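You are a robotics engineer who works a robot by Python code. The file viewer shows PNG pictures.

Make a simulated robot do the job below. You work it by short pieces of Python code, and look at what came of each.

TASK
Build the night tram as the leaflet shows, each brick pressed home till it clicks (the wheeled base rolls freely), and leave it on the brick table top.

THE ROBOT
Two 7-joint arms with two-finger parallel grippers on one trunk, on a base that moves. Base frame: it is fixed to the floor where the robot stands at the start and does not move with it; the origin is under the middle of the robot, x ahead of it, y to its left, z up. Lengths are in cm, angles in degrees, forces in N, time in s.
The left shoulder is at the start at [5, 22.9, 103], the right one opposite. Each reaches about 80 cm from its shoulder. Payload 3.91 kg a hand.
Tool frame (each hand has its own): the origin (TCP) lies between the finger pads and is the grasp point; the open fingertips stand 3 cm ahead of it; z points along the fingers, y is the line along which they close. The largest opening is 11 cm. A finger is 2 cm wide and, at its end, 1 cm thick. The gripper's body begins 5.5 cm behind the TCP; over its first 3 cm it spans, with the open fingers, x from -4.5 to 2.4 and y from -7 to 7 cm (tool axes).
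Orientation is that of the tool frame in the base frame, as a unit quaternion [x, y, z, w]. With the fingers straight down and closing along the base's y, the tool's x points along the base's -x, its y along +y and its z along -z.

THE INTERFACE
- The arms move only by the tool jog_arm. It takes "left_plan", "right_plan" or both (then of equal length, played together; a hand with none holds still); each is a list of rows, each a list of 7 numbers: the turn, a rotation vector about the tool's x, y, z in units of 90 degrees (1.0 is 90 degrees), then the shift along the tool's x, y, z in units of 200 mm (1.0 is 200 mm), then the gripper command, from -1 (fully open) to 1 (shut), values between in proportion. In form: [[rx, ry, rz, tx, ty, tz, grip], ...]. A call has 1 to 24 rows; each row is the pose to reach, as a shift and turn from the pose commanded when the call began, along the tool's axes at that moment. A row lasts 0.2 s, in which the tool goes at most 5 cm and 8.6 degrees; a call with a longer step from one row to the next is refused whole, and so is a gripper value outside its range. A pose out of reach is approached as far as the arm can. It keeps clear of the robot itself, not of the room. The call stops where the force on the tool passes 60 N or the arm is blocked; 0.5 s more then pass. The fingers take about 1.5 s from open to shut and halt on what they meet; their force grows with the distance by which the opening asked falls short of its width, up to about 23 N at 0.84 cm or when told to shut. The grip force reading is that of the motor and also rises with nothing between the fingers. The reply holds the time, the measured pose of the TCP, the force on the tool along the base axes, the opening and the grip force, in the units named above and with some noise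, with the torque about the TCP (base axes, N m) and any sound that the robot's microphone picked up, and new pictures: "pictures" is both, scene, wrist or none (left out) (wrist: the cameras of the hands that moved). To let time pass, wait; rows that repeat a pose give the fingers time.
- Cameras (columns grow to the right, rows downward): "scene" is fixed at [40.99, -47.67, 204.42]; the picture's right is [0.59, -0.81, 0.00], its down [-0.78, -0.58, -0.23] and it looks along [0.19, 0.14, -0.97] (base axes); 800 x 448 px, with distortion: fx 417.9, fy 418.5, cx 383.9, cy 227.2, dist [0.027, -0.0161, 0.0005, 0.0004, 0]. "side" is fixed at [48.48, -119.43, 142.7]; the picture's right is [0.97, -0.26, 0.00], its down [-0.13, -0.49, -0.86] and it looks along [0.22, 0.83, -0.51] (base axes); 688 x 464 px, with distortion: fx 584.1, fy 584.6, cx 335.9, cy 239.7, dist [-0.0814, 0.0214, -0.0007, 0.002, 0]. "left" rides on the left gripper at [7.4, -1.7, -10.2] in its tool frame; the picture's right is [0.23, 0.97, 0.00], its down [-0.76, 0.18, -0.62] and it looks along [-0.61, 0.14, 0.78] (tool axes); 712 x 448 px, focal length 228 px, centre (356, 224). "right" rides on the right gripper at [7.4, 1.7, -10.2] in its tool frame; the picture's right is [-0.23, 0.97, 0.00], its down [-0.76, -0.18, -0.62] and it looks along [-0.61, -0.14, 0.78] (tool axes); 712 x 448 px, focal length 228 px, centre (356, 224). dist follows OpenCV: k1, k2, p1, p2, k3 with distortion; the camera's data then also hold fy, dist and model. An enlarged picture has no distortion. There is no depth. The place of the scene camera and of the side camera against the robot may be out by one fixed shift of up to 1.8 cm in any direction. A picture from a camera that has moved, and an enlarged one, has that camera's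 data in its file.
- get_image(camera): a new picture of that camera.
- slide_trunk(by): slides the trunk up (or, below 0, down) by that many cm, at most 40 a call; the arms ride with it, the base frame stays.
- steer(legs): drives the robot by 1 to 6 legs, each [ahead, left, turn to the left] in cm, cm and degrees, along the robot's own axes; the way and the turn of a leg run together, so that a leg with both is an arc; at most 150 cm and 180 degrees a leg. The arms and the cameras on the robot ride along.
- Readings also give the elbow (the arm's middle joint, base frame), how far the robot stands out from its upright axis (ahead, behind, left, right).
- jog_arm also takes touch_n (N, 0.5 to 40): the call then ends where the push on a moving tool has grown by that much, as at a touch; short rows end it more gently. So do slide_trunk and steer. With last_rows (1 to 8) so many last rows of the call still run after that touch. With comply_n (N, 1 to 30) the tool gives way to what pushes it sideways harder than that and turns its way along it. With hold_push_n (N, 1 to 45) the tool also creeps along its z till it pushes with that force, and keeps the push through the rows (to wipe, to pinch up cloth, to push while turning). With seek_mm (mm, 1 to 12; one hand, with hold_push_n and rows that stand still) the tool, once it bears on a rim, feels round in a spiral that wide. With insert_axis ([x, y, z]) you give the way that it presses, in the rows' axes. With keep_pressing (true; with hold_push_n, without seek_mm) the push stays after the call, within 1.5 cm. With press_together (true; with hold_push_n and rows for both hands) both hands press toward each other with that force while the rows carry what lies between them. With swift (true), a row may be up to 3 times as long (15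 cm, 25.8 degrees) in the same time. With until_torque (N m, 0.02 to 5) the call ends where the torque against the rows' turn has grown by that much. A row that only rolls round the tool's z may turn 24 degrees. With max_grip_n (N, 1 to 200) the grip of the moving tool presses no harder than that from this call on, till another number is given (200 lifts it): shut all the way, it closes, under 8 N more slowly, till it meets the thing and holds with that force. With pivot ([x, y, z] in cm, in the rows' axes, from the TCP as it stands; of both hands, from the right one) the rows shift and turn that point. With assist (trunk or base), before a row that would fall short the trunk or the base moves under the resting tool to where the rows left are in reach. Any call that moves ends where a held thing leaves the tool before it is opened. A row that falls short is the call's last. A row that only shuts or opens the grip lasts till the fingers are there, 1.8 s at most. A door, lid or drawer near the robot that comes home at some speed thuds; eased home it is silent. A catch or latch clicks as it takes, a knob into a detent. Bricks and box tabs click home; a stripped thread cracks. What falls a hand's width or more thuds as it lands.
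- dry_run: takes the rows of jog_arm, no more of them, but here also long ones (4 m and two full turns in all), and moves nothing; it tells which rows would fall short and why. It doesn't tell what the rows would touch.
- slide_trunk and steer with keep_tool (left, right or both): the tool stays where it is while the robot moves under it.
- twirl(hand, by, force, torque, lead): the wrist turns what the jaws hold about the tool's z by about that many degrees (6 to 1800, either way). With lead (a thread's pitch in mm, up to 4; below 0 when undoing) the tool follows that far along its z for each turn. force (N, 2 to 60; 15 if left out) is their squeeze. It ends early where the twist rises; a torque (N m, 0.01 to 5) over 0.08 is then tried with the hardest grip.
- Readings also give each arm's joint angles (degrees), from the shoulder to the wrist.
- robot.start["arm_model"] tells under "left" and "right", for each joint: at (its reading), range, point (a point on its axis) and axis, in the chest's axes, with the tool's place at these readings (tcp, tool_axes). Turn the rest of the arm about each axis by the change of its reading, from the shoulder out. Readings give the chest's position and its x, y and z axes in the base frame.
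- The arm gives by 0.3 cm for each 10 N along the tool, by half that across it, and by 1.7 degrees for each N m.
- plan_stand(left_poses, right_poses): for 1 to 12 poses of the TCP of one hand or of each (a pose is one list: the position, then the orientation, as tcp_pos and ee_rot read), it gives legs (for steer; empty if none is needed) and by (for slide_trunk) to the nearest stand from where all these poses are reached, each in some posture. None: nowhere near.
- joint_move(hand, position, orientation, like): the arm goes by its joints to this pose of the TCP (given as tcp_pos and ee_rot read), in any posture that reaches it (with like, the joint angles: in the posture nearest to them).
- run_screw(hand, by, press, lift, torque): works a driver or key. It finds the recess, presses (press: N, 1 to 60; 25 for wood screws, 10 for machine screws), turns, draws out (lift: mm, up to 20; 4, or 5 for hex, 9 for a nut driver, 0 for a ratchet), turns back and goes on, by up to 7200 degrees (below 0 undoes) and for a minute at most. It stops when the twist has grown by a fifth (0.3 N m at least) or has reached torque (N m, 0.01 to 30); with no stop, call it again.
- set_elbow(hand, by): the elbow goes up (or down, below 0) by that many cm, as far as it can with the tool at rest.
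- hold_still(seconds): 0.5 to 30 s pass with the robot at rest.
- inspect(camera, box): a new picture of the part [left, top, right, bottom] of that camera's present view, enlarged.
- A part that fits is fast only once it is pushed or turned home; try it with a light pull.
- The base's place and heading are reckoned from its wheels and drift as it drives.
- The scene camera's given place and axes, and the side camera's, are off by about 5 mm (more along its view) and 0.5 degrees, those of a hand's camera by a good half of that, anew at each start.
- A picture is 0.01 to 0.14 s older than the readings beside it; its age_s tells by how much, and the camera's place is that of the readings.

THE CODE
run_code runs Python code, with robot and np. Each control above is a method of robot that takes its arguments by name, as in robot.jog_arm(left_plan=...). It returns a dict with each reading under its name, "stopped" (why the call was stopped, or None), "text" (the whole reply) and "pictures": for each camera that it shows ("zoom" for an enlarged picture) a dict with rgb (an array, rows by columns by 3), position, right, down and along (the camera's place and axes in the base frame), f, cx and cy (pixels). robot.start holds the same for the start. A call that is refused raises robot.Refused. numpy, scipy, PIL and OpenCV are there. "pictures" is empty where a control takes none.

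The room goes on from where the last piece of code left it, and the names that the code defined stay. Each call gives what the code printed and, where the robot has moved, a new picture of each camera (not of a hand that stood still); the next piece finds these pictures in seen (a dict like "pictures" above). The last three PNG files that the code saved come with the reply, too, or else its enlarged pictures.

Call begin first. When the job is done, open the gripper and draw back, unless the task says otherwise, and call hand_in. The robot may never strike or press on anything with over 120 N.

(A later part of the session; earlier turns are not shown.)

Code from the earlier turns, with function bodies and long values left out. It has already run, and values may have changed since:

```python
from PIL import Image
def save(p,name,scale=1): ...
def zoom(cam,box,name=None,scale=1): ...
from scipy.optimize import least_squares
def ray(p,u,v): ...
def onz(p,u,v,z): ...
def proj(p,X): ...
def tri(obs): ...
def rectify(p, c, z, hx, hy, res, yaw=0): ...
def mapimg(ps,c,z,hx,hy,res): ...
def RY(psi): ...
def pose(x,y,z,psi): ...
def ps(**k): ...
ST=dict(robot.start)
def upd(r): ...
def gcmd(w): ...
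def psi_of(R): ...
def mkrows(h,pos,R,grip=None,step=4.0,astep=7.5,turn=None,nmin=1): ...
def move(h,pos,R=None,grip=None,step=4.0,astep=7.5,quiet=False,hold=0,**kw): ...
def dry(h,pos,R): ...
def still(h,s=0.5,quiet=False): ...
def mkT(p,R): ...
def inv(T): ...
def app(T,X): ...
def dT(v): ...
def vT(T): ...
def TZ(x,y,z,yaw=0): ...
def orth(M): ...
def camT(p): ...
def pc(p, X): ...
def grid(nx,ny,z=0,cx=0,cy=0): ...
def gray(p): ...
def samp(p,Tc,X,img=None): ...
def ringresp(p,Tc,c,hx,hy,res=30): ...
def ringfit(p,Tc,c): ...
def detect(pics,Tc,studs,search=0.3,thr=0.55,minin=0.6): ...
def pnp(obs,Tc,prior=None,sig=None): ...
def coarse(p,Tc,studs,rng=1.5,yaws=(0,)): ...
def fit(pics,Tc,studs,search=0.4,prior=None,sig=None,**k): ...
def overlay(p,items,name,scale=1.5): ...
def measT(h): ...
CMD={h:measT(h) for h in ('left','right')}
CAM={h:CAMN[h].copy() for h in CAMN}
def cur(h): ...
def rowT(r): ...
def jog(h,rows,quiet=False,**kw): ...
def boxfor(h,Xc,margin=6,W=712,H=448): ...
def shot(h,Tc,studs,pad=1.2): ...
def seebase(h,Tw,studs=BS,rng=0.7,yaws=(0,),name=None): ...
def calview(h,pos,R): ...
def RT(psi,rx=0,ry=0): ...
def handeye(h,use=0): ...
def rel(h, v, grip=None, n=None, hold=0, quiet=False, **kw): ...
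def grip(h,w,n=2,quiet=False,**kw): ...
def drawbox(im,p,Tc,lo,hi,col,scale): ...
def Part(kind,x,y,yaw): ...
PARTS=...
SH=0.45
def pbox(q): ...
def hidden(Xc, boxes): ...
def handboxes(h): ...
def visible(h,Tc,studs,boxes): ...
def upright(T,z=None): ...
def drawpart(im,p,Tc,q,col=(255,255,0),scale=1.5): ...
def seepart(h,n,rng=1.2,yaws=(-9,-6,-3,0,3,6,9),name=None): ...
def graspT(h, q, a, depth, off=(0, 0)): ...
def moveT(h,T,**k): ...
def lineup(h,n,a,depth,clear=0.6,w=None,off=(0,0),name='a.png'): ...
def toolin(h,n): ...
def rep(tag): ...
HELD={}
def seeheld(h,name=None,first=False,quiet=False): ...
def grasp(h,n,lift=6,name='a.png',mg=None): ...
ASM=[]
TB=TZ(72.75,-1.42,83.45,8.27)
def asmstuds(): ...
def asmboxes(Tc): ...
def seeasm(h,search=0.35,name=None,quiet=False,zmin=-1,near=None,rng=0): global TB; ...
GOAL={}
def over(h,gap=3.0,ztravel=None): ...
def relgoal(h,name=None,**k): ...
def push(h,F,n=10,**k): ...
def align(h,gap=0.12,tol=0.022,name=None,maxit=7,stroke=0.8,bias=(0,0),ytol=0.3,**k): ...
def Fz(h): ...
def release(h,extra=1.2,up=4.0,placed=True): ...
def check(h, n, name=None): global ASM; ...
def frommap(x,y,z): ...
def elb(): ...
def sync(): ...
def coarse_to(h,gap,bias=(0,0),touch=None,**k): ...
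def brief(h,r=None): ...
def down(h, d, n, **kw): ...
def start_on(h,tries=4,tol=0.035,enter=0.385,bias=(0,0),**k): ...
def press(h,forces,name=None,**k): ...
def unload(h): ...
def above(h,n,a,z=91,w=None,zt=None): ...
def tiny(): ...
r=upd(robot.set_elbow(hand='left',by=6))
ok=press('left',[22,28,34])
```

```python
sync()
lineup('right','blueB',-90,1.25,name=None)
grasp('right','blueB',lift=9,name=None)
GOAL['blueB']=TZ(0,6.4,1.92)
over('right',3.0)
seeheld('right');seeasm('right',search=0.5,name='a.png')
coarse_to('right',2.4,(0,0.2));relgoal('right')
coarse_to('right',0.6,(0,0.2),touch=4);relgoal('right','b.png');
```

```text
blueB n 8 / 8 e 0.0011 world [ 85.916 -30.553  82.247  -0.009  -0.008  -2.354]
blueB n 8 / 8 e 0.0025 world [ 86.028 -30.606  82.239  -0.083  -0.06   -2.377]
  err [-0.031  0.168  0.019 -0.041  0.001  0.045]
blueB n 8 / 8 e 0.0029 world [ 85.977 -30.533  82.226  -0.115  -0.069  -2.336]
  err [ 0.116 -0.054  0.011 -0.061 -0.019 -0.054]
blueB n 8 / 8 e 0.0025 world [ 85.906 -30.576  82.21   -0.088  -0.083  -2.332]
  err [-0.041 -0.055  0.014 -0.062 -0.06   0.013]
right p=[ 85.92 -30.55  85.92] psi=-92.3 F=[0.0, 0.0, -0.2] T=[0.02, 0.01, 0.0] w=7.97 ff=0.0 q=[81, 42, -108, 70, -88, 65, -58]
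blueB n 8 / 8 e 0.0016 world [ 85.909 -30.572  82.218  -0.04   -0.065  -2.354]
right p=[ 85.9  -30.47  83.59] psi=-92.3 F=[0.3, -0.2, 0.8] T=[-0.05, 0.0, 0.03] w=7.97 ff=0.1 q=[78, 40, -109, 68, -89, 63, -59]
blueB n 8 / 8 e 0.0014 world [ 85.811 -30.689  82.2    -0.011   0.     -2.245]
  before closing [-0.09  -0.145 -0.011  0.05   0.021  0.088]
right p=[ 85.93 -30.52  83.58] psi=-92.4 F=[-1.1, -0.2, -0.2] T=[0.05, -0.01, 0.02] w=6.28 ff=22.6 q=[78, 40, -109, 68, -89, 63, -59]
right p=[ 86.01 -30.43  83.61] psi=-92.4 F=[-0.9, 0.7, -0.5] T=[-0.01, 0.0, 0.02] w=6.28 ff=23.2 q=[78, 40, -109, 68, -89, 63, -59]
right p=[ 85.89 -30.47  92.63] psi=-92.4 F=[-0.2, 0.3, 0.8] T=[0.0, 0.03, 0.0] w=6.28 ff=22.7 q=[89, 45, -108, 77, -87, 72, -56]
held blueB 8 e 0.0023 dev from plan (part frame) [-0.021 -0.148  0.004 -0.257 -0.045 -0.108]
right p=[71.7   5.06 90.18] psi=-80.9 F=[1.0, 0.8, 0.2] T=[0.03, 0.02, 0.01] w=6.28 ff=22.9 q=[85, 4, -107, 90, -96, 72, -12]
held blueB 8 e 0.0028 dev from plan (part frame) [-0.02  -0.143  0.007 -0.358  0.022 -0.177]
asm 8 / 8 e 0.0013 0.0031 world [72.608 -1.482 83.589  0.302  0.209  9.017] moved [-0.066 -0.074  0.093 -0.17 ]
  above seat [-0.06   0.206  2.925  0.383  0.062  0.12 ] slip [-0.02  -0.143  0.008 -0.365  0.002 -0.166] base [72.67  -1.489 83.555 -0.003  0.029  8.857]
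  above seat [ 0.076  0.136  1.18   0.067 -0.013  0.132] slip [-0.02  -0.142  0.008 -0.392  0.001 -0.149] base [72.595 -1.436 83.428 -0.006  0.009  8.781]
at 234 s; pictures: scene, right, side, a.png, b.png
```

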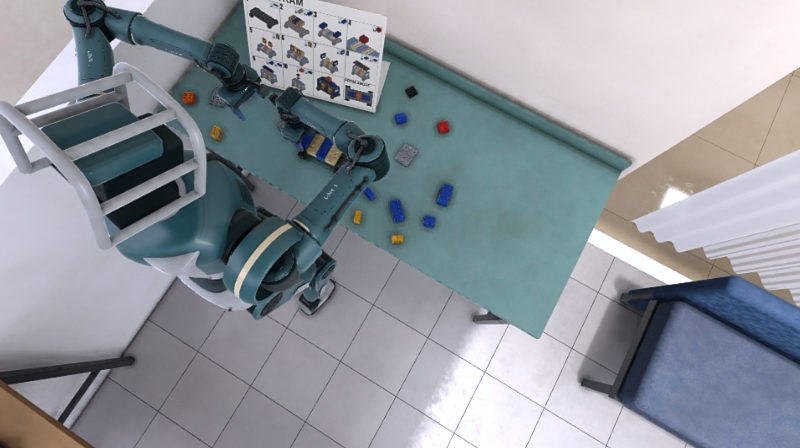

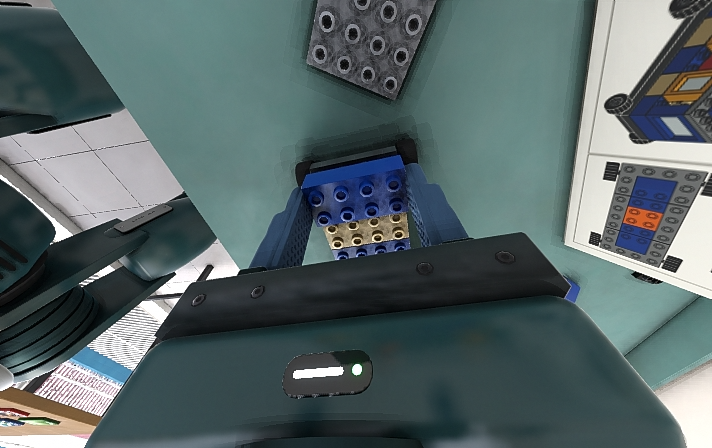

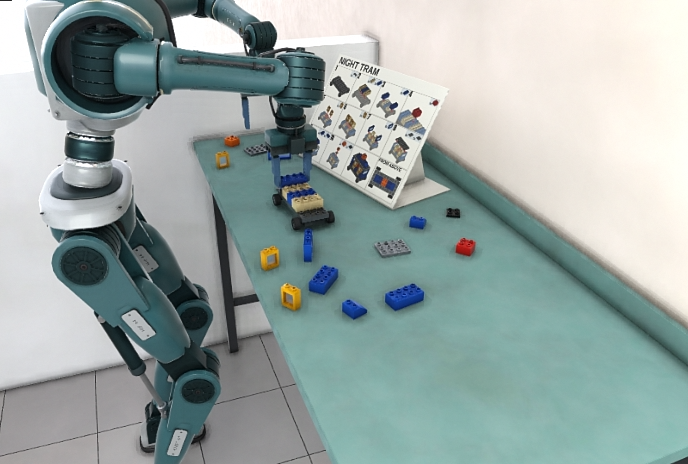

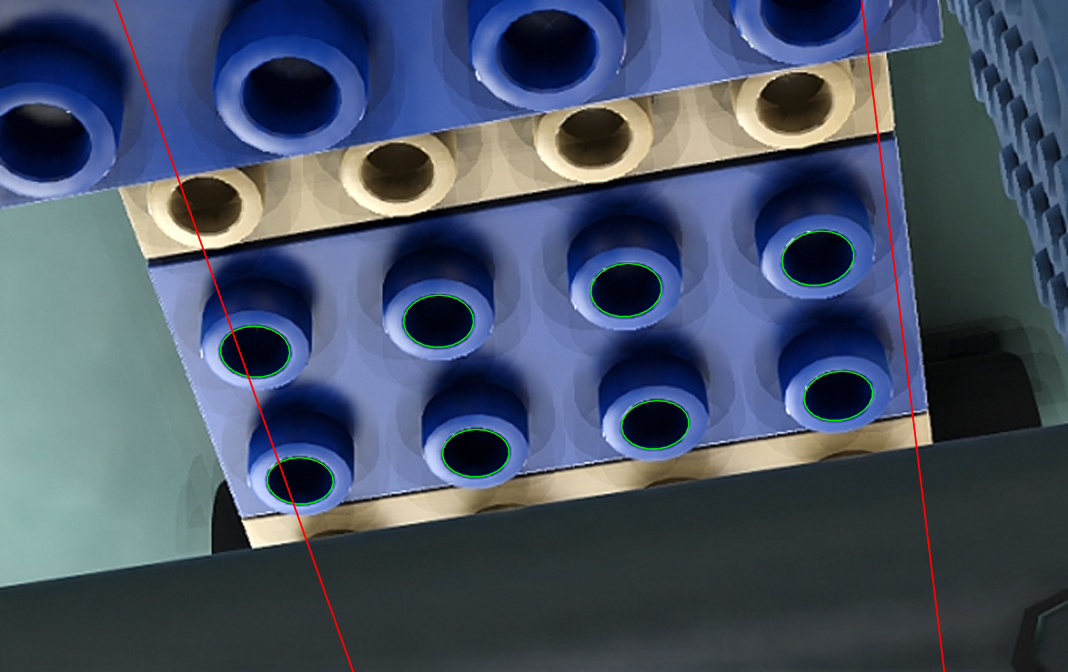

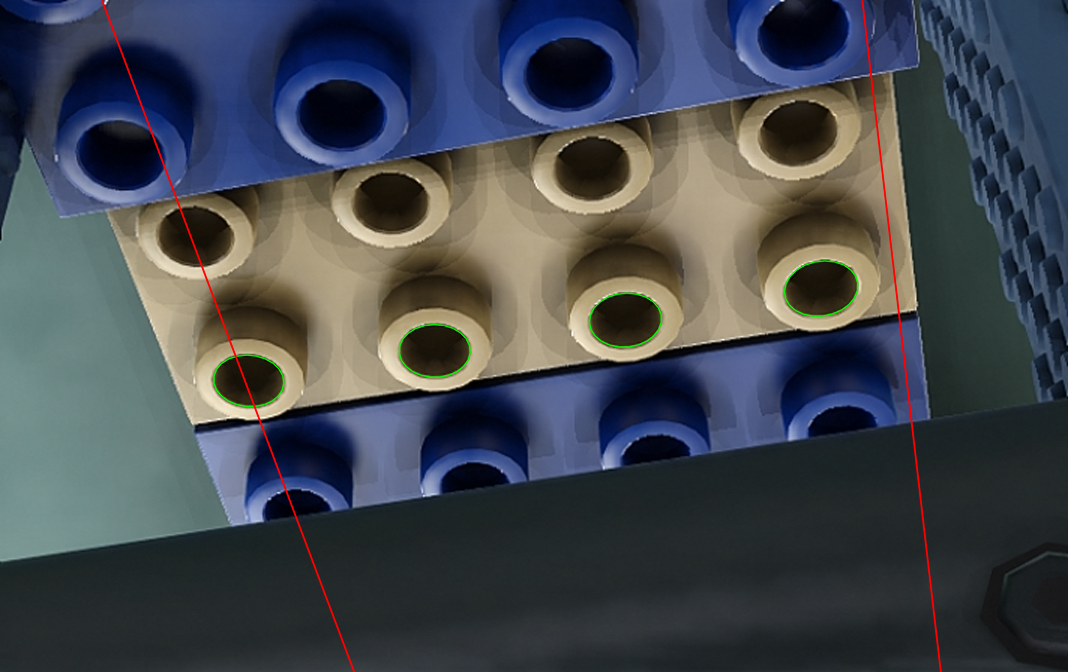

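```python
def seeasm(h,search=0.35,name=None,quiet=False,zmin=-1,near=None,rng=0):
    global TB
    Wc=CMD[h]@CAM[h];Tc=inv(Wc)@upright(TB)
    st=asmstuds();st=st[st[:,2]>=zmin]
    if near is not None: st=st[abs(st[:,1]-near)<9]
    hb=[]
    if h in HELD:
        n,Tt=HELD[h];q=PARTS[n];lo,hi=pbox(q);Th=inv(CAM[h])@Tt
        hb=[(Th,lo-0.03,hi+0.03),(Th,q['studs'].min(0)-[.48,.48,SH],q['studs'].max(0)+[.48,.48,0])]
    vs=visible(h,Tc,st,asmboxes(Tc)+hb)
    p=shot(h,Tc,vs,pad=1.3+rng)
    if rng:
        zs_,c=np.unique(vs[:,2].round(2),return_counts=True);sc,Tc=coarse(p,Tc,vs[abs(vs[:,2]-zs_[c.argmax()])<.01],rng,(-3,-1.5,0,1.5,3))
        vs=visible(h,Tc,st,asmboxes(Tc)+hb)
    Tc2,obs,e=fit([p],Tc,vs,search=search,prior=Tc,sig=[5,5,.5,.3,.3,10])
    if Tc2 is None:
        overlay(p,[(Tc,vs,obs,(0,255,0))],'a.png'); raise RuntimeError('assembly not found')
    old=TB;TB=Wc@Tc2
    if not quiet or len(obs)<0.7*len(vs) or e.max()>0.05: print('asm',len(obs),'/',len(vs),'e',round(e.mean(),4),round(e.max(),4),'world',vT(TB),'moved',vT(inv(upright(old))@TB)[[0,1,2,5]])
    if name:
        im=overlay(p,[(Tc2,vs,obs,(0,255,0))],None);drawbox(im,p,Tc2,(-3.2,-8,-SH-.01),(3.2,8,-SH),(255,0,0),1.5)
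        Image.fromarray(im).save(name)
    return CAM[h]@Tc2
if start_on('right'): ok=press('right',[22,27,31],name='a.png')
zoom('side',[265,160,335,215],'c.png',1.5);
```

```text
asm 8 / 8 e 0.0022 0.0044 world [72.589 -1.437 83.415  0.126  0.06   8.68 ] moved [-0.007 -0.    -0.013 -0.101]
  bottom xy [0.071 0.141] gap 0.728 ang [-0.068 -0.054  0.233]
  bottom xy [-0.066 -0.027] gap 0.118 ang [0.134 0.031 0.128]
  bottom xy [-0.058 -0.023] gap 0.071 ang [ 0.14  -0.06   0.178]
  bottom xy [0.005 0.052] gap 0.054 ang [-0.311  0.092 -0.343]
right p=[71.75  5.18 87.11] psi=-81.2 F=[0.0, 0.1, 0.4] T=[0.03, -0.03, 0.06] w=6.28 ff=22.8 q=[82, 3, -109, 87, -98, 70, -12] | stopped in row 9 (right hand): touch
  above seat [ 0.006 -0.012  0.313 -0.355  0.087 -0.075] slip [-0.021 -0.141  0.008 -0.369 -0.006 -0.134] base [72.71  -1.274 83.477  0.074 -0.012  8.701]
right p=[71.6   5.38 86.99] psi=-81.4 F=[-1.9, 0.5, 20.6] T=[-0.1, 0.13, 0.03] w=6.28 ff=22.4 q=[81, 3, -109, 86, -98, 70, -12]
  above seat [ 0.003 -0.013  0.233 -0.122 -0.01  -0.013] slip [-0.021 -0.141  0.01  -0.327 -0.003 -0.129] base [72.539 -1.067 83.432  0.119 -0.008  8.483]
right p=[71.68  5.47 86.79] psi=-81.2 F=[-0.4, -0.2, 26.8] T=[-0.05, 0.08, -0.01] w=6.28 ff=23.0 q=[81, 3, -109, 86, -98, 70, -12] | heard: click
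  above seat [ 0.    -0.001 -0.016 -0.606 -0.129 -0.005] slip [-0.018 -0.128  0.059 -0.964  0.089 -0.111] base [72.647 -0.98  83.55  -0.049  0.028  8.653]
CLICK at 27
at 246 s; pictures: scene, right, side, a.png, c.png
```

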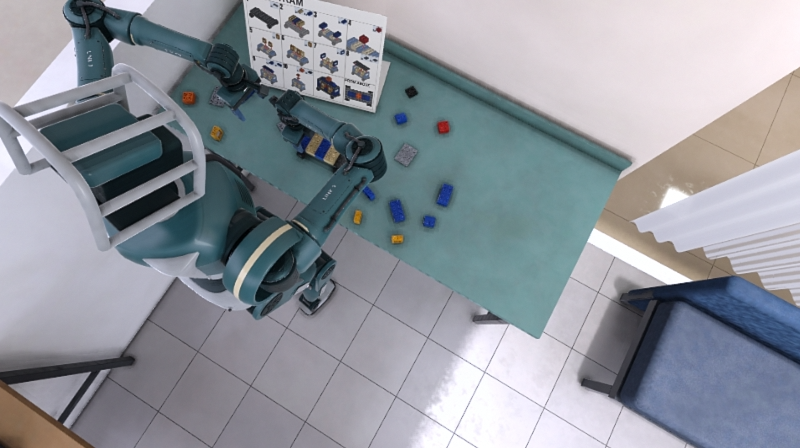

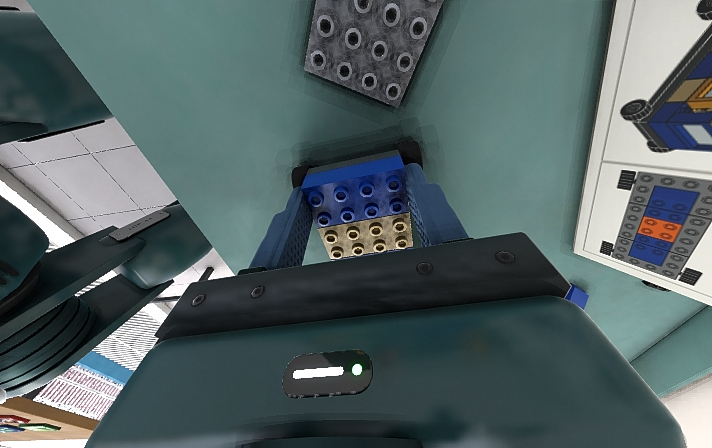

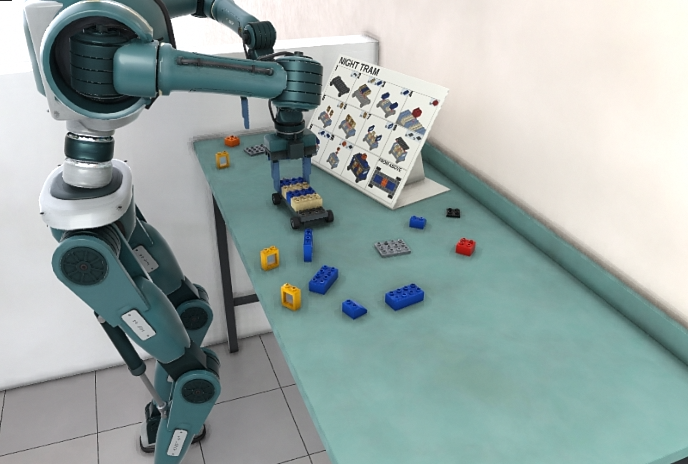

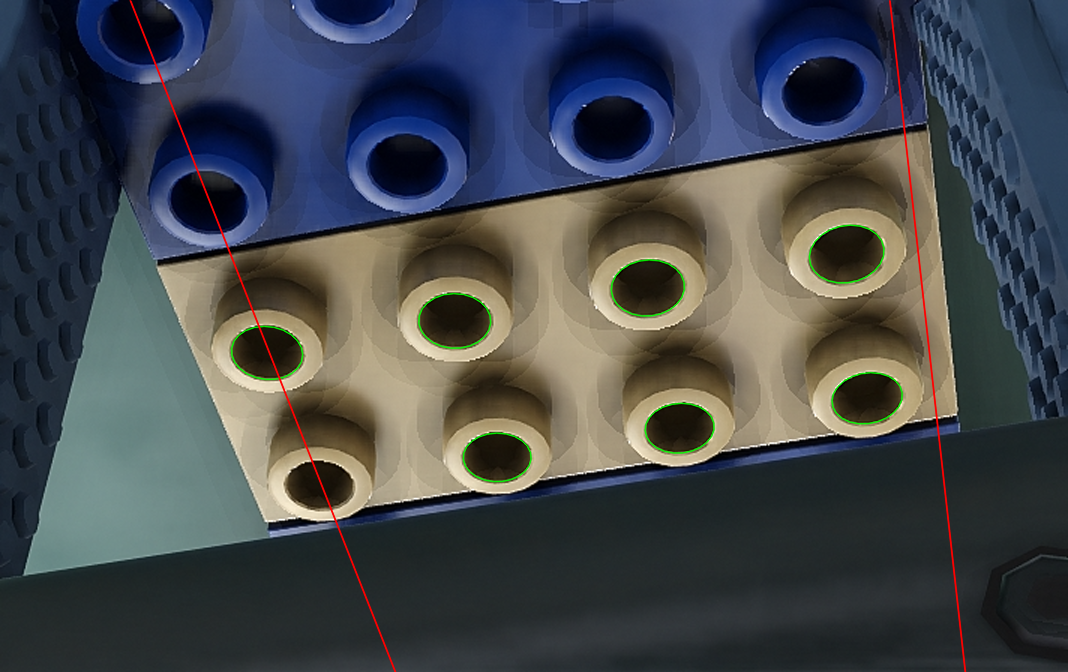

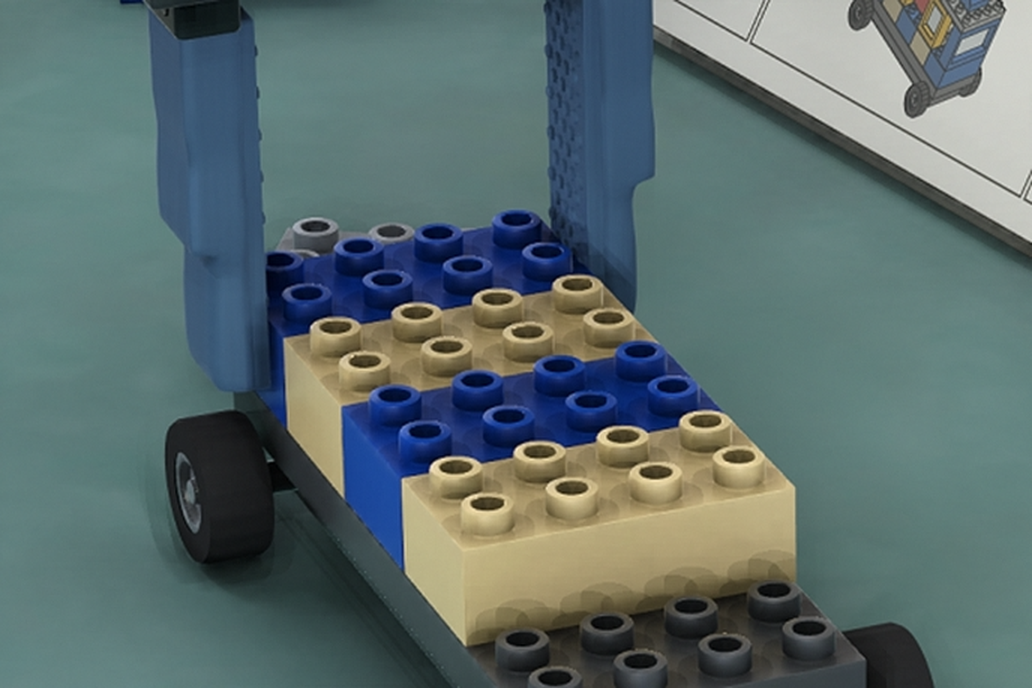

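```python
release('right');check('right','blueB')
above('right','blueC',-90,z=91,zt=93,w=8)
lineup('right','blueC',-90,1.25,name=None)
grasp('right','blueC',lift=9,name=None)
GOAL['blueC']=TZ(0,-6.4,1.92)
over('right',3.0)
seeheld('right');seeasm('right',search=0.5,name='a.png')
coarse_to('right',2.4,(0,-0.2));relgoal('right')
coarse_to('right',0.6,(0,-0.2),touch=4);relgoal('right','b.png');
```

```text
unloaded F [0.3, 0.2, 3.4]
right p=[71.67  5.23 90.49] psi=-81.4 F=[-0.6, 0.3, -1.3] T=[-0.01, 0.03, -0.02] w=7.66 ff=0.0 q=[85, 4, -106, 90, -96, 73, -11]
asm 24 / 24 e 0.0052 0.0156 world [72.648 -1.21  83.551 -0.308 -0.002  8.492] moved [-0.033 -0.228  0.001 -0.161]
  seat of blueB [ 0.003 -0.006  0.007  0.243 -0.026 -0.006] 16 8
right p=[ 83.68 -39.34  90.92] psi=-73.8 F=[0.1, 1.6, -0.8] T=[-0.02, -0.01, 0.02] w=7.96 ff=0.0 q=[85, 55, -106, 75, -88, 70, -86]
blueC n 8 / 8 e 0.0017 world [ 83.19  -39.408  82.15    0.024  -0.073  15.471]
blueC n 8 / 8 e 0.0021 world [ 83.19  -39.53   82.264  -0.078  -0.048  15.435]
  err [-0.166 -0.024 -0.137 -0.057 -0.028  0.13 ]
blueC n 8 / 8 e 0.0025 world [ 83.185 -39.478  82.17   -0.062  -0.071  15.692]
  err [ 0.063  0.007  0.098 -0.017 -0.023 -0.337]
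blueC n 8 / 8 e 0.0026 world [ 83.246 -39.485  82.148  -0.108  -0.043  15.614]
  err [-0.03   0.036  0.024 -0.057 -0.028  0.077]
right p=[ 83.26 -39.43  85.88] psi=-74.3 F=[-0.5, -0.1, 0.3] T=[-0.04, 0.0, 0.0] w=7.96 ff=0.0 q=[79, 53, -106, 72, -89, 64, -86]
blueC n 8 / 8 e 0.0018 world [ 83.245 -39.481  82.156  -0.069  -0.029  15.606]
right p=[ 83.28 -39.44  83.53] psi=-74.3 F=[-0.5, -1.3, 0.3] T=[-0.02, 0.0, 0.0] w=7.96 ff=0.0 q=[76, 51, -106, 68, -88, 62, -88]
blueC n 8 / 8 e 0.0025 world [ 83.164 -39.427  82.212  -0.082  -0.065  15.524]
  before closing [-0.073  0.066  0.063 -0.118 -0.11  -0.102]
right p=[ 83.26 -39.58  83.5 ] psi=-74.4 F=[0.0, 0.8, 0.2] T=[0.01, 0.02, -0.04] w=6.27 ff=22.8 q=[76, 51, -106, 69, -89, 62, -87]
right p=[ 83.26 -39.56  83.5 ] psi=-74.4 F=[0.0, -0.2, -0.2] T=[-0.03, 0.0, -0.01] w=6.27 ff=22.9 q=[76, 51, -106, 69, -89, 62, -87]
right p=[ 83.1  -39.56  92.35] psi=-74.4 F=[-0.5, -0.3, -0.5] T=[-0.05, -0.02, -0.01] w=6.27 ff=22.9 q=[88, 57, -106, 78, -88, 72, -84]
held blueC 8 e 0.002 dev from plan (part frame) [-0.023  0.007  0.052 -0.232 -0.069 -0.083]
right p=[73.63 -7.45 90.26] psi=-81.2 F=[-0.4, 0.8, -0.3] T=[0.01, 0.03, 0.02] w=6.27 ff=23.1 q=[84, 27, -106, 102, -100, 73, -21]
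held blueC 8 e 0.0029 dev from plan (part frame) [-0.02   0.009  0.057 -0.11  -0.028 -0.131]
asm 19 / 19 e 0.01 0.0153 world [72.699 -1.095 83.406  0.595  0.168  8.333] moved [ 0.067  0.106 -0.145 -0.159]
  above seat [ 0.091 -0.107  2.751  0.21  -0.24  -0.346] slip [-0.02   0.009  0.055 -0.145 -0.005 -0.128] base [72.614 -1.237 83.45   0.331  0.373  8.595]
  above seat [-0.116 -0.222  1.103 -0.06   0.185  0.191] slip [-0.02   0.01   0.055 -0.205 -0.039 -0.112] base [72.737 -1.187 83.409  0.429  0.18   8.436]
at 267 s; pictures: scene, right, side, a.png, b.png
```

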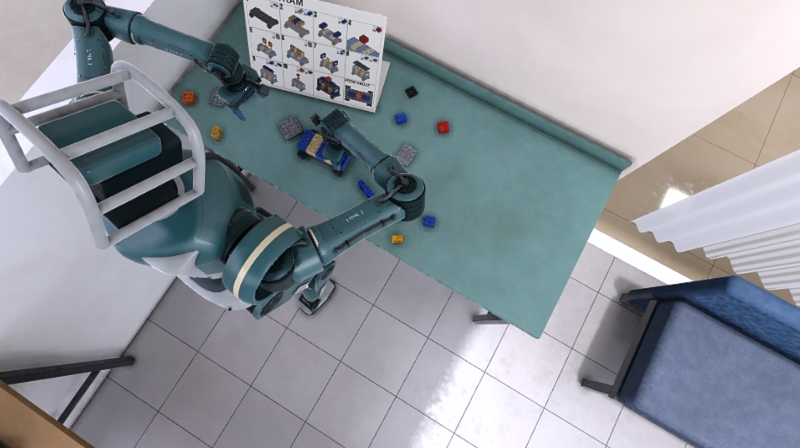

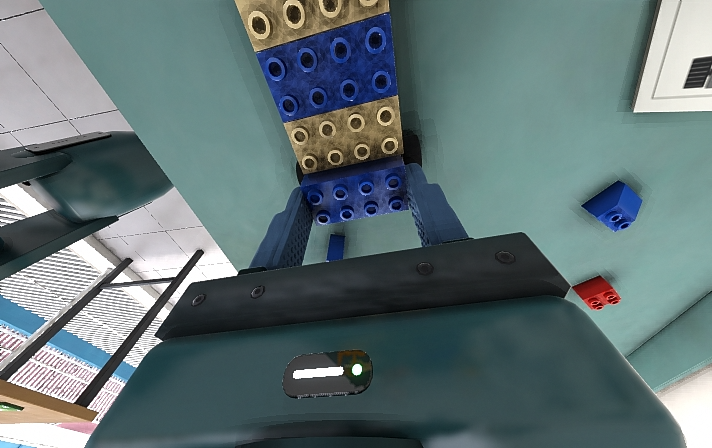

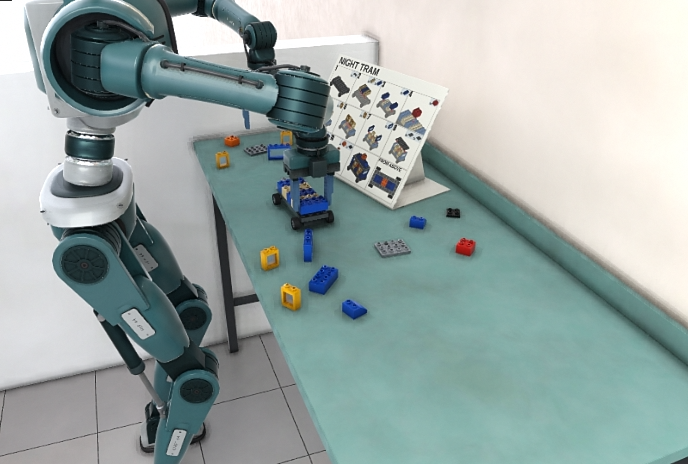

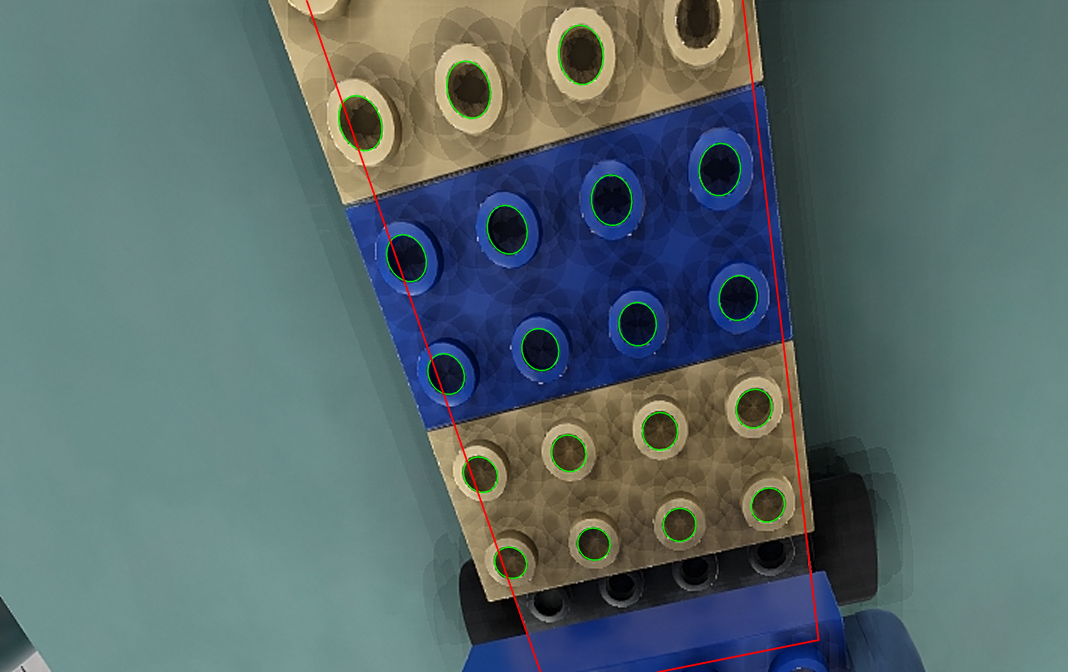

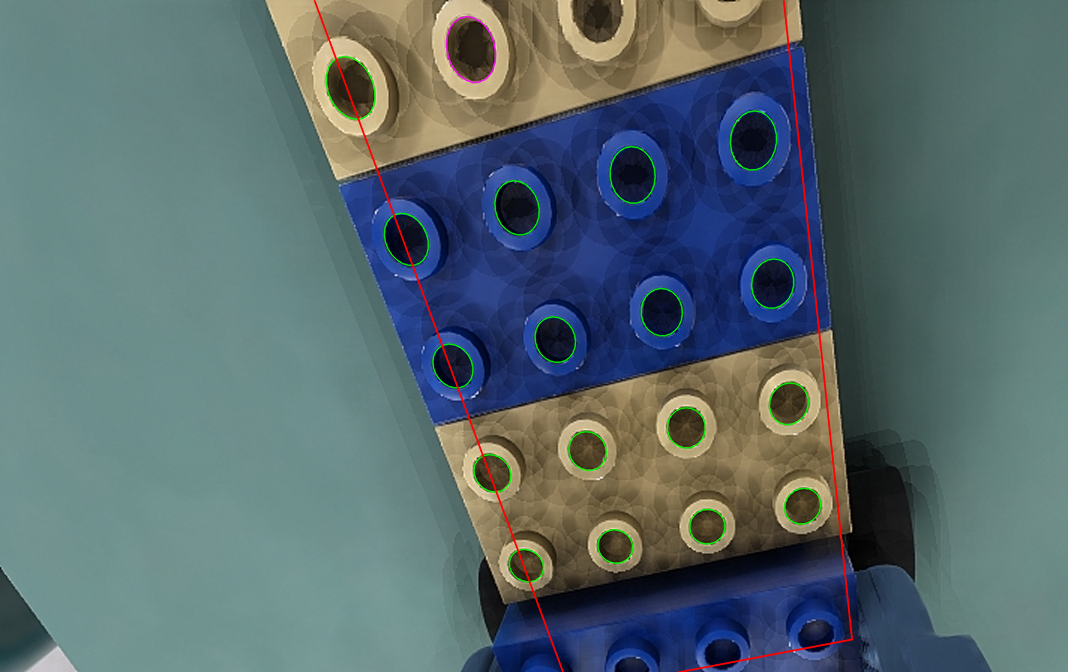

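```python
ok=False
if start_on('right'): ok=press('right',[22,27,31],name='a.png')
zoom('side',[270,170,345,235],'c.png',1.5);
if ok: release('right');check('right','blueC')
```

```text
asm 17 / 18 e 0.0092 0.0176 world [72.736 -1.186 83.407  0.414  0.177  8.449] moved [-0.001  0.001 -0.002  0.013]
  bottom xy [-0.125 -0.226] gap 0.653 ang [-0.045  0.186  0.178]
  bottom xy [ 0.039 -0.039] gap 0.114 ang [ 0.096 -0.175  0.185]
  bottom xy [ 0.013 -0.019] gap 0.058 ang [-0.048  0.211 -0.283]
right p=[73.67 -7.55 87.06] psi=-81.6 F=[-0.3, -0.7, 0.4] T=[0.02, -0.06, 0.03] w=6.27 ff=23.4 q=[80, 26, -108, 99, -102, 70, -21] | stopped in row 8 (right hand): touch
  above seat [ 0.021 -0.034  0.39  -0.057 -0.01   0.1  ] slip [-0.02   0.011  0.058 -0.221 -0.051 -0.103] base [72.697 -1.154 83.446  0.326  0.11   8.234]
asm 18 / 18 e 0.0084 0.0163 world [72.677 -1.137 83.589 -0.466  0.     8.261] moved [-0.017  0.02   0.143  0.027]
  bottom xy [ 0.02  -0.042] gap -0.006 ang [0.765 0.101 0.074]
Traceback (most recent call last):
  File "code41", line 3, in <module>
    if start_on('right'): ok=press('right',[22,27,31],name='a.png')
       ~~~~~~~~^^^^^^^^^
  File "code33", line 15, in start_on
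    align(h,tol=tol,maxit=4,ytol=0.4,bias=bias,**k)
    ~~~~~^^^^^^^^^^^^^^^^^^^^^^^^^^^^^^^^^^^^^^^^^^
  File "code26", line 5, in align
    Bt=seeasm(h,name=name,quiet=it>0,**k)
  File "code39", line 18, in seeasm
    overlay(p,[(Tc,vs,obs,(0,255,0))],'a.png'); raise RuntimeError('assembly not found')
                                                ^^^^^^^^^^^^^^^^^^^^^^^^^^^^^^^^^^^^^^^^
RuntimeError: assembly not found
at 276 s; pictures: scene, right, side, a.png
```

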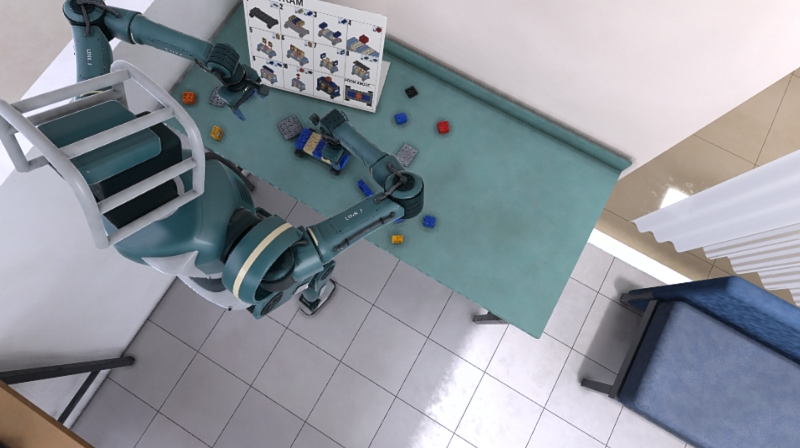

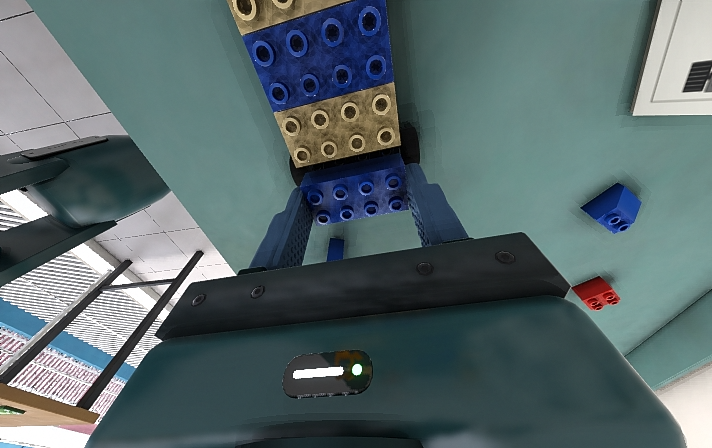

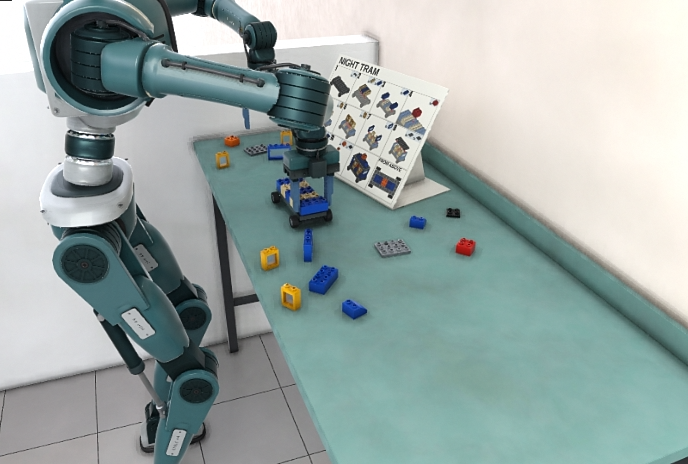

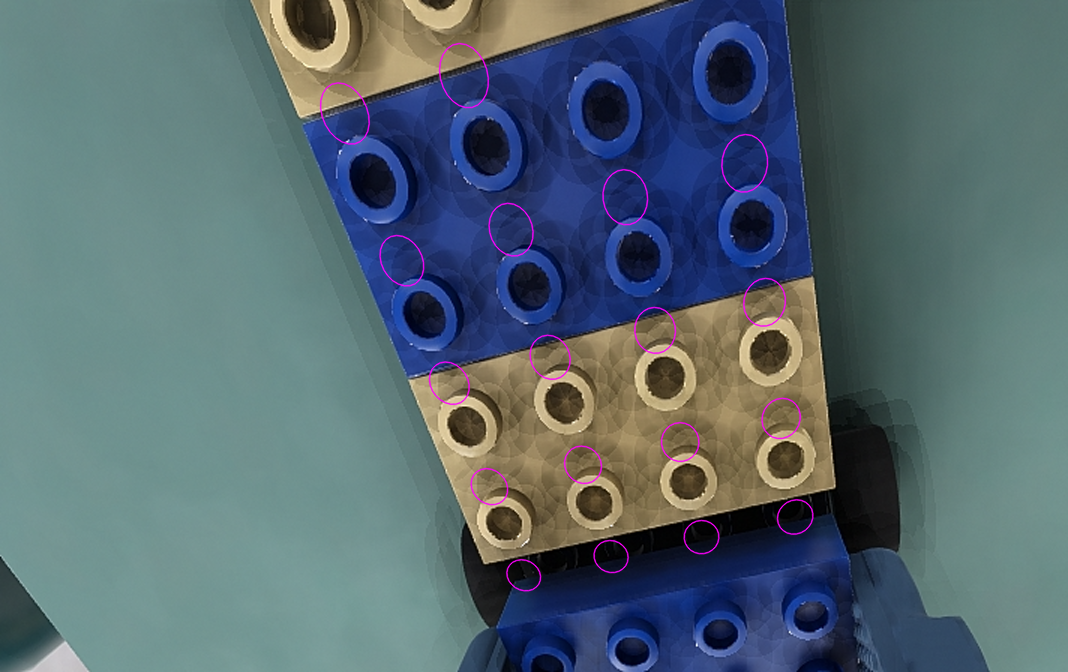

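```python
TB=upright(TB,83.45)@TZ(-0.15,0.87,0)
down('right',-0.4,2,hold=2,quiet=True)
seeasm('right',search=0.5,name='a.png');relgoal('right')
ok=False
if start_on('right',enter=0.40,tries=1): ok=press('right',[22,27,31],name='b.png')
zoom('side',[270,170,345,235],'c.png',1.5);
```

```text
asm 16 / 16 e 0.0103 0.0173 world [72.574 -0.204 83.445  0.254  0.153  8.178] moved [ 0.182  0.067 -0.005 -0.083]
  above seat [-0.038 -0.883  1.219 -0.562 -0.192  0.106] slip [-0.02   0.011  0.058 -0.218 -0.068 -0.101] base [72.572 -0.204 83.44   0.23   0.221  8.188]
asm 16 / 16 e 0.0107 0.0192 world [72.572 -0.204 83.44   0.228  0.222  8.188] moved [-0. -0. -0. -0.]
  bottom xy [-0.03  -0.907] gap 0.768 ang [-0.561 -0.193  0.106]
  bottom xy [-0.071 -0.03 ] gap 0.116 ang [-0.004  0.157  0.126]
  bottom xy [ 0.142 -0.107] gap 0.094 ang [-0.069  0.097 -0.336]
  bottom xy [-0.069 -0.016] gap 0.165 ang [-0.069  0.078  0.126]
right p=[73.41 -6.44 87.04] psi=-81.7 F=[-0.3, 0.5, 0.1] T=[0.02, -0.06, 0.01] w=6.27 ff=22.8 q=[80, 24, -107, 99, -103, 70, -20] | stopped in row 7 (right hand): touch
  above seat [ 0.011 -0.033  0.377 -0.079 -0.104  0.099] slip [-0.02   0.012  0.058 -0.248 -0.051 -0.111] base [72.467 -0.036 83.447  0.395  0.122  8.064]
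right p=[73.39 -6.19 86.76] psi=-81.6 F=[-3.0, -0.7, 18.9] T=[-0.01, 0.16, -0.08] w=6.27 ff=22.9 q=[79, 24, -107, 98, -103, 70, -20]
  above seat [ 0.02  -0.039  0.107  0.132 -0.072  0.149] slip [-0.021  0.012  0.06  -0.2   -0.055 -0.101] base [72.429  0.215 83.43   0.315  0.156  8.101]
right p=[73.39 -6.16 86.68] psi=-81.7 F=[-4.2, -0.8, 27.3] T=[-0.15, 0.15, -0.04] w=6.27 ff=22.8 q=[79, 23, -107, 98, -103, 70, -20] | heard: click
  above seat [ 0.015 -0.004  0.045 -0.805 -0.212  0.118] slip [-0.024  0.02   0.084 -0.754 -0.087 -0.117] base [72.438  0.222 83.459  0.529  0.129  8.114]
CLICK at 27
at 288 s; pictures: scene, right, side, a.png, b.png, c.png
```

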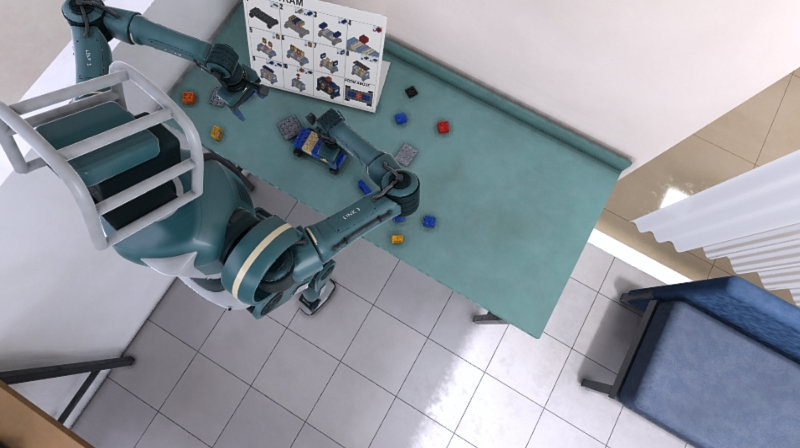

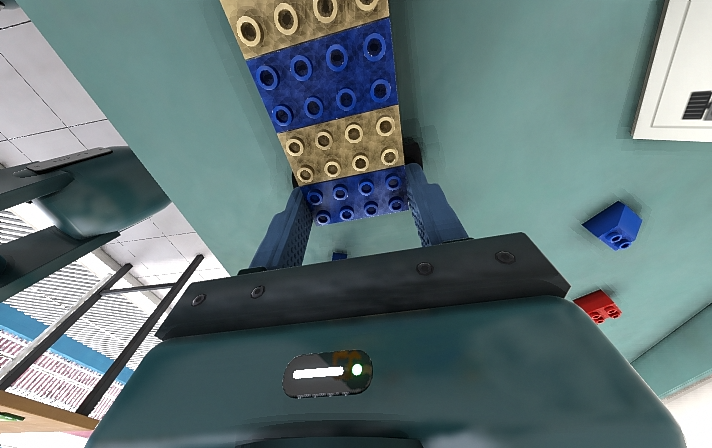

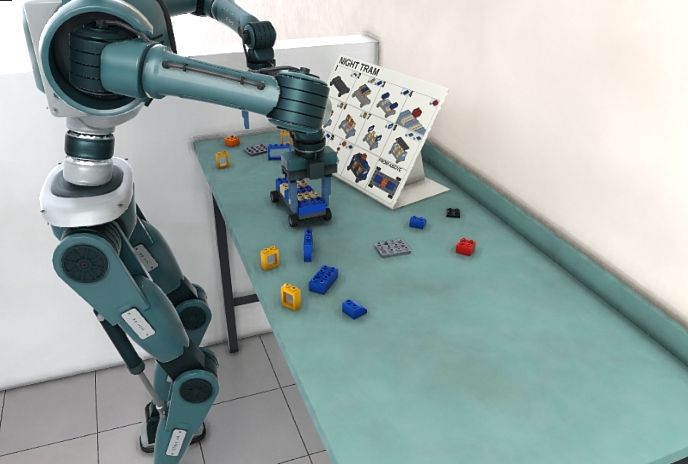

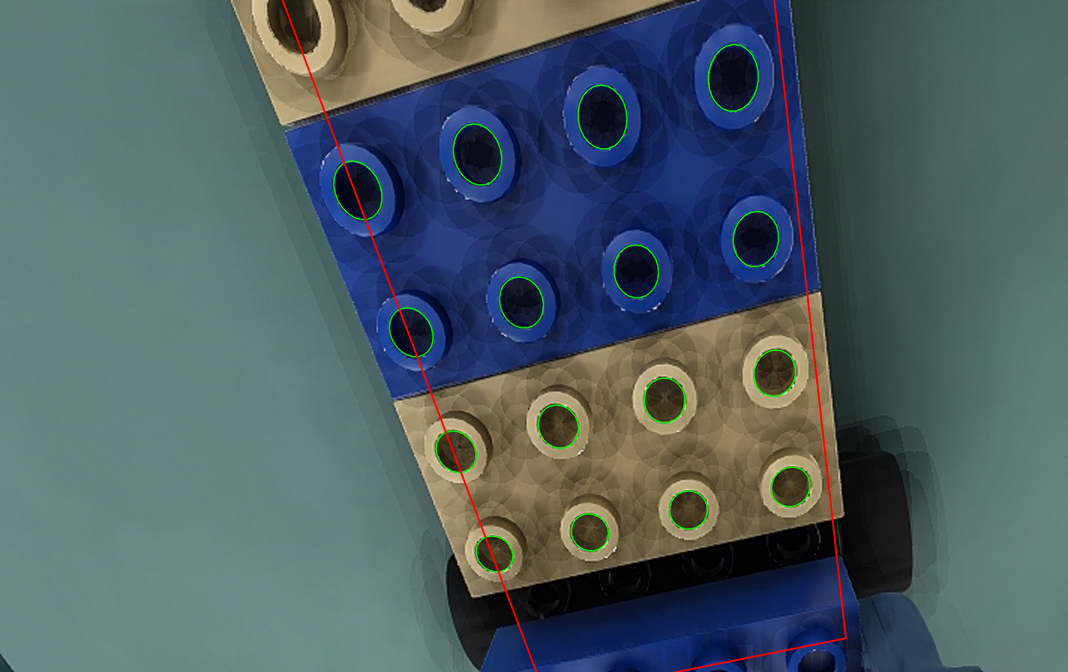

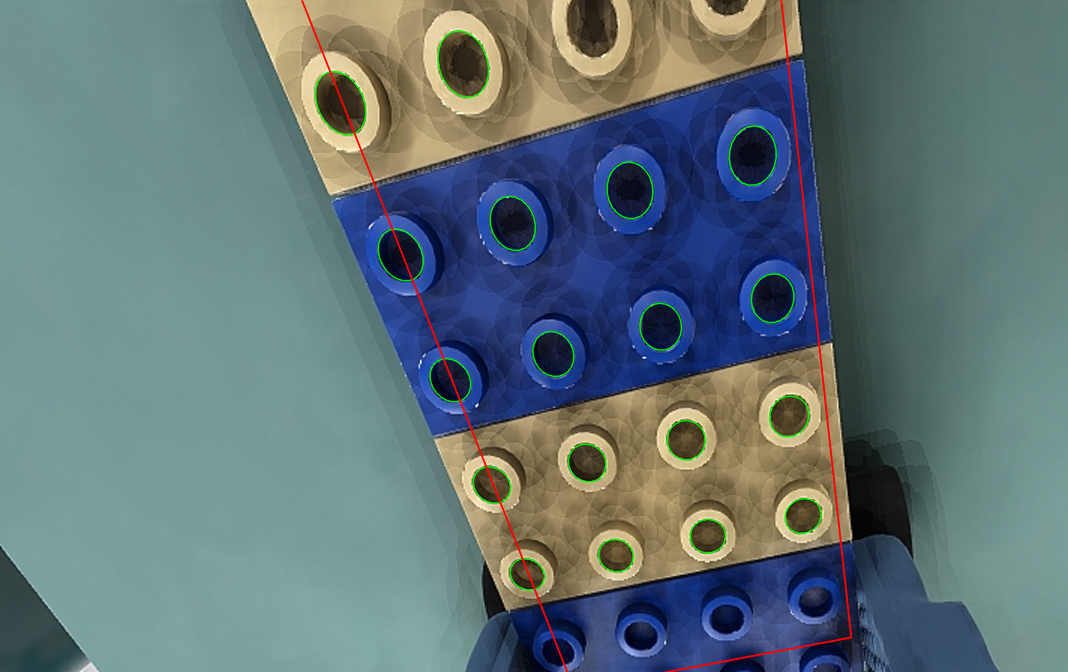

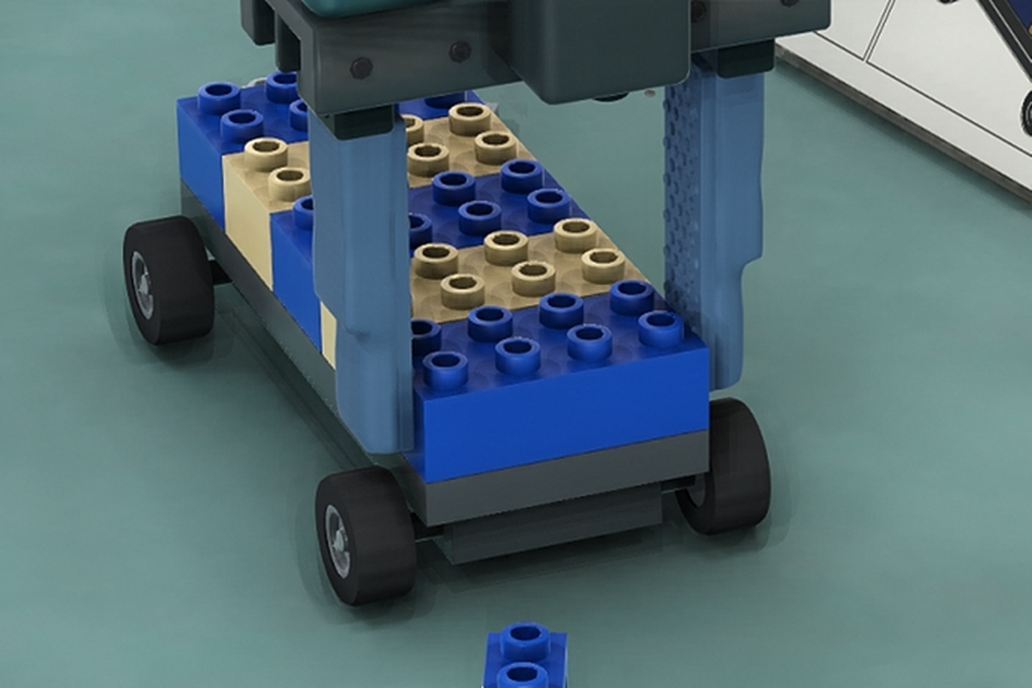

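```python
release('right');check('right','blueC')
def survey(h,views,names):
    # as-built offsets of the placed parts from several views
    global ASM,TB
    data=[]
    for pos,psi in views:
        move(h,pos,psi,quiet=True,hold=2,step=3,astep=6)
        Bt=seeasm(h,quiet=True,search=0.5);Tc=inv(CAM[h])@Bt
        st=asmstuds();vs=visible(h,Tc,st,asmboxes(Tc));p=shot(h,Tc,vs,1.2)
        obs=detect([p],Tc,vs,0.15);data.append((Tc,obs))
    A=dict(ASM)
    def owner(X):
        for n,T in ASM:
            if np.linalg.norm(app(T,PARTS[n]['studs'])-X,axis=1).min()<.01: return n
    own=[[owner(o['X']) for o in obs] for Tc,obs in data]
    def res(v):
        D={n:A[n]@dT(v[6*i:6*i+6])@inv(A[n]) for i,n in enumerate(names)};e=[]
        for j,(Tc,obs) in enumerate(data):
            T=Tc@dT(v[6*(len(names)+j):6*(len(names)+j)+6])
            X=np.array([app(D[n],o['X']) if n in D else o['X'] for o,n in zip(obs,own[j])]);Y=app(T,X)
            e+=list(((Y[:,:2]/Y[:,2:]-np.array([o['n'] for o in obs]))*Y[:,2:]).ravel()/0.004)
        for i,n in enumerate(names): e+=list((vT(inv(GOAL[n])@A[n])+v[6*i:6*i+6])/np.array([.03,.03,.02,.4,.3,.3]))
        return np.array(e)
    s=least_squares(res,np.zeros(6*(len(names)+len(data))),loss='soft_l1')
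    print('rms',np.std(s.fun)*0.004)
    for i,n in enumerate(names):
        A[n]=A[n]@dT(s.x[6*i:6*i+6]);print(n,vT(inv(GOAL[n])@A[n]),'seen',sum(o.count(n) for o in own))
    ASM=[(n,A[n]) for n,T in ASM]
survey('right',[([72.5,0,92],-82),([72.5,0,92],-30),([72.5,0,92],-135)],['blueA','tanA','tanB','blueB','blueC'])
move('right',[76,-18,97],-82)
print(ST['chest position'],ST['trunk travel left (down, up)'])
ps(right_poses=[pose(102.1,-26,83.5,-45),pose(102.1,-26,92,-45)])
ps(right_poses=[pose(102.1,-26,83.5,-45),pose(106.6,-10.2,83,-113.5),pose(106.6,-10.2,91,-113.5),pose(96.7,-13,83.5,-124),pose(84,-30,83.5,-90)])
tiny()
```

```text
unloaded F [-0.4, -0.1, 3.4]
right p=[73.36 -6.54 90.66] psi=-81.6 F=[-0.3, -0.1, 1.0] T=[-0.01, -0.02, -0.01] w=7.67 ff=0.1 q=[83, 25, -105, 102, -100, 74, -20]
asm 26 / 26 e 0.0091 0.0187 world [72.494 -0.017 83.562  0.068  0.026  8.171] moved [ 0.021 -0.244  0.103  0.057]
  seat of blueC [ 0.017  0.011  0.1   -0.597 -0.092  0.106] 19 8
rms 0.0026531571627025365
blueA [-0.001 -0.013  0.007  0.442 -0.058  0.032] seen 24
tanA [-0.001  0.    -0.001  0.143 -0.045  0.007] seen 24
tanB [ 0.002  0.013  0.003 -0.136  0.015 -0.061] seen 23
blueB [-0.002 -0.001 -0.006  0.001  0.027  0.024] seen 24
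blueC [ 0.002 -0.    -0.002 -0.05   0.062 -0.075] seen 16
right p=[ 75.97 -17.87  97.21] psi=-82.0 F=[-0.7, 0.4, -0.3] T=[0.03, -0.01, -0.01] w=7.67 ff=0.0 q=[92, 44, -103, 107, -92, 78, -35]
[32.57, 0.12, 122.01] [-44.2, 6.1]
legs: [[0.0, -7.5, 0.0], [0.0, 0.0, 60.0]]
by: -10.0
legs: [[7.5, -7.5, 0.0], [0.0, 0.0, 90.0]]
by: -30.0
at 302 s; pictures: scene, right, side, z.png
```

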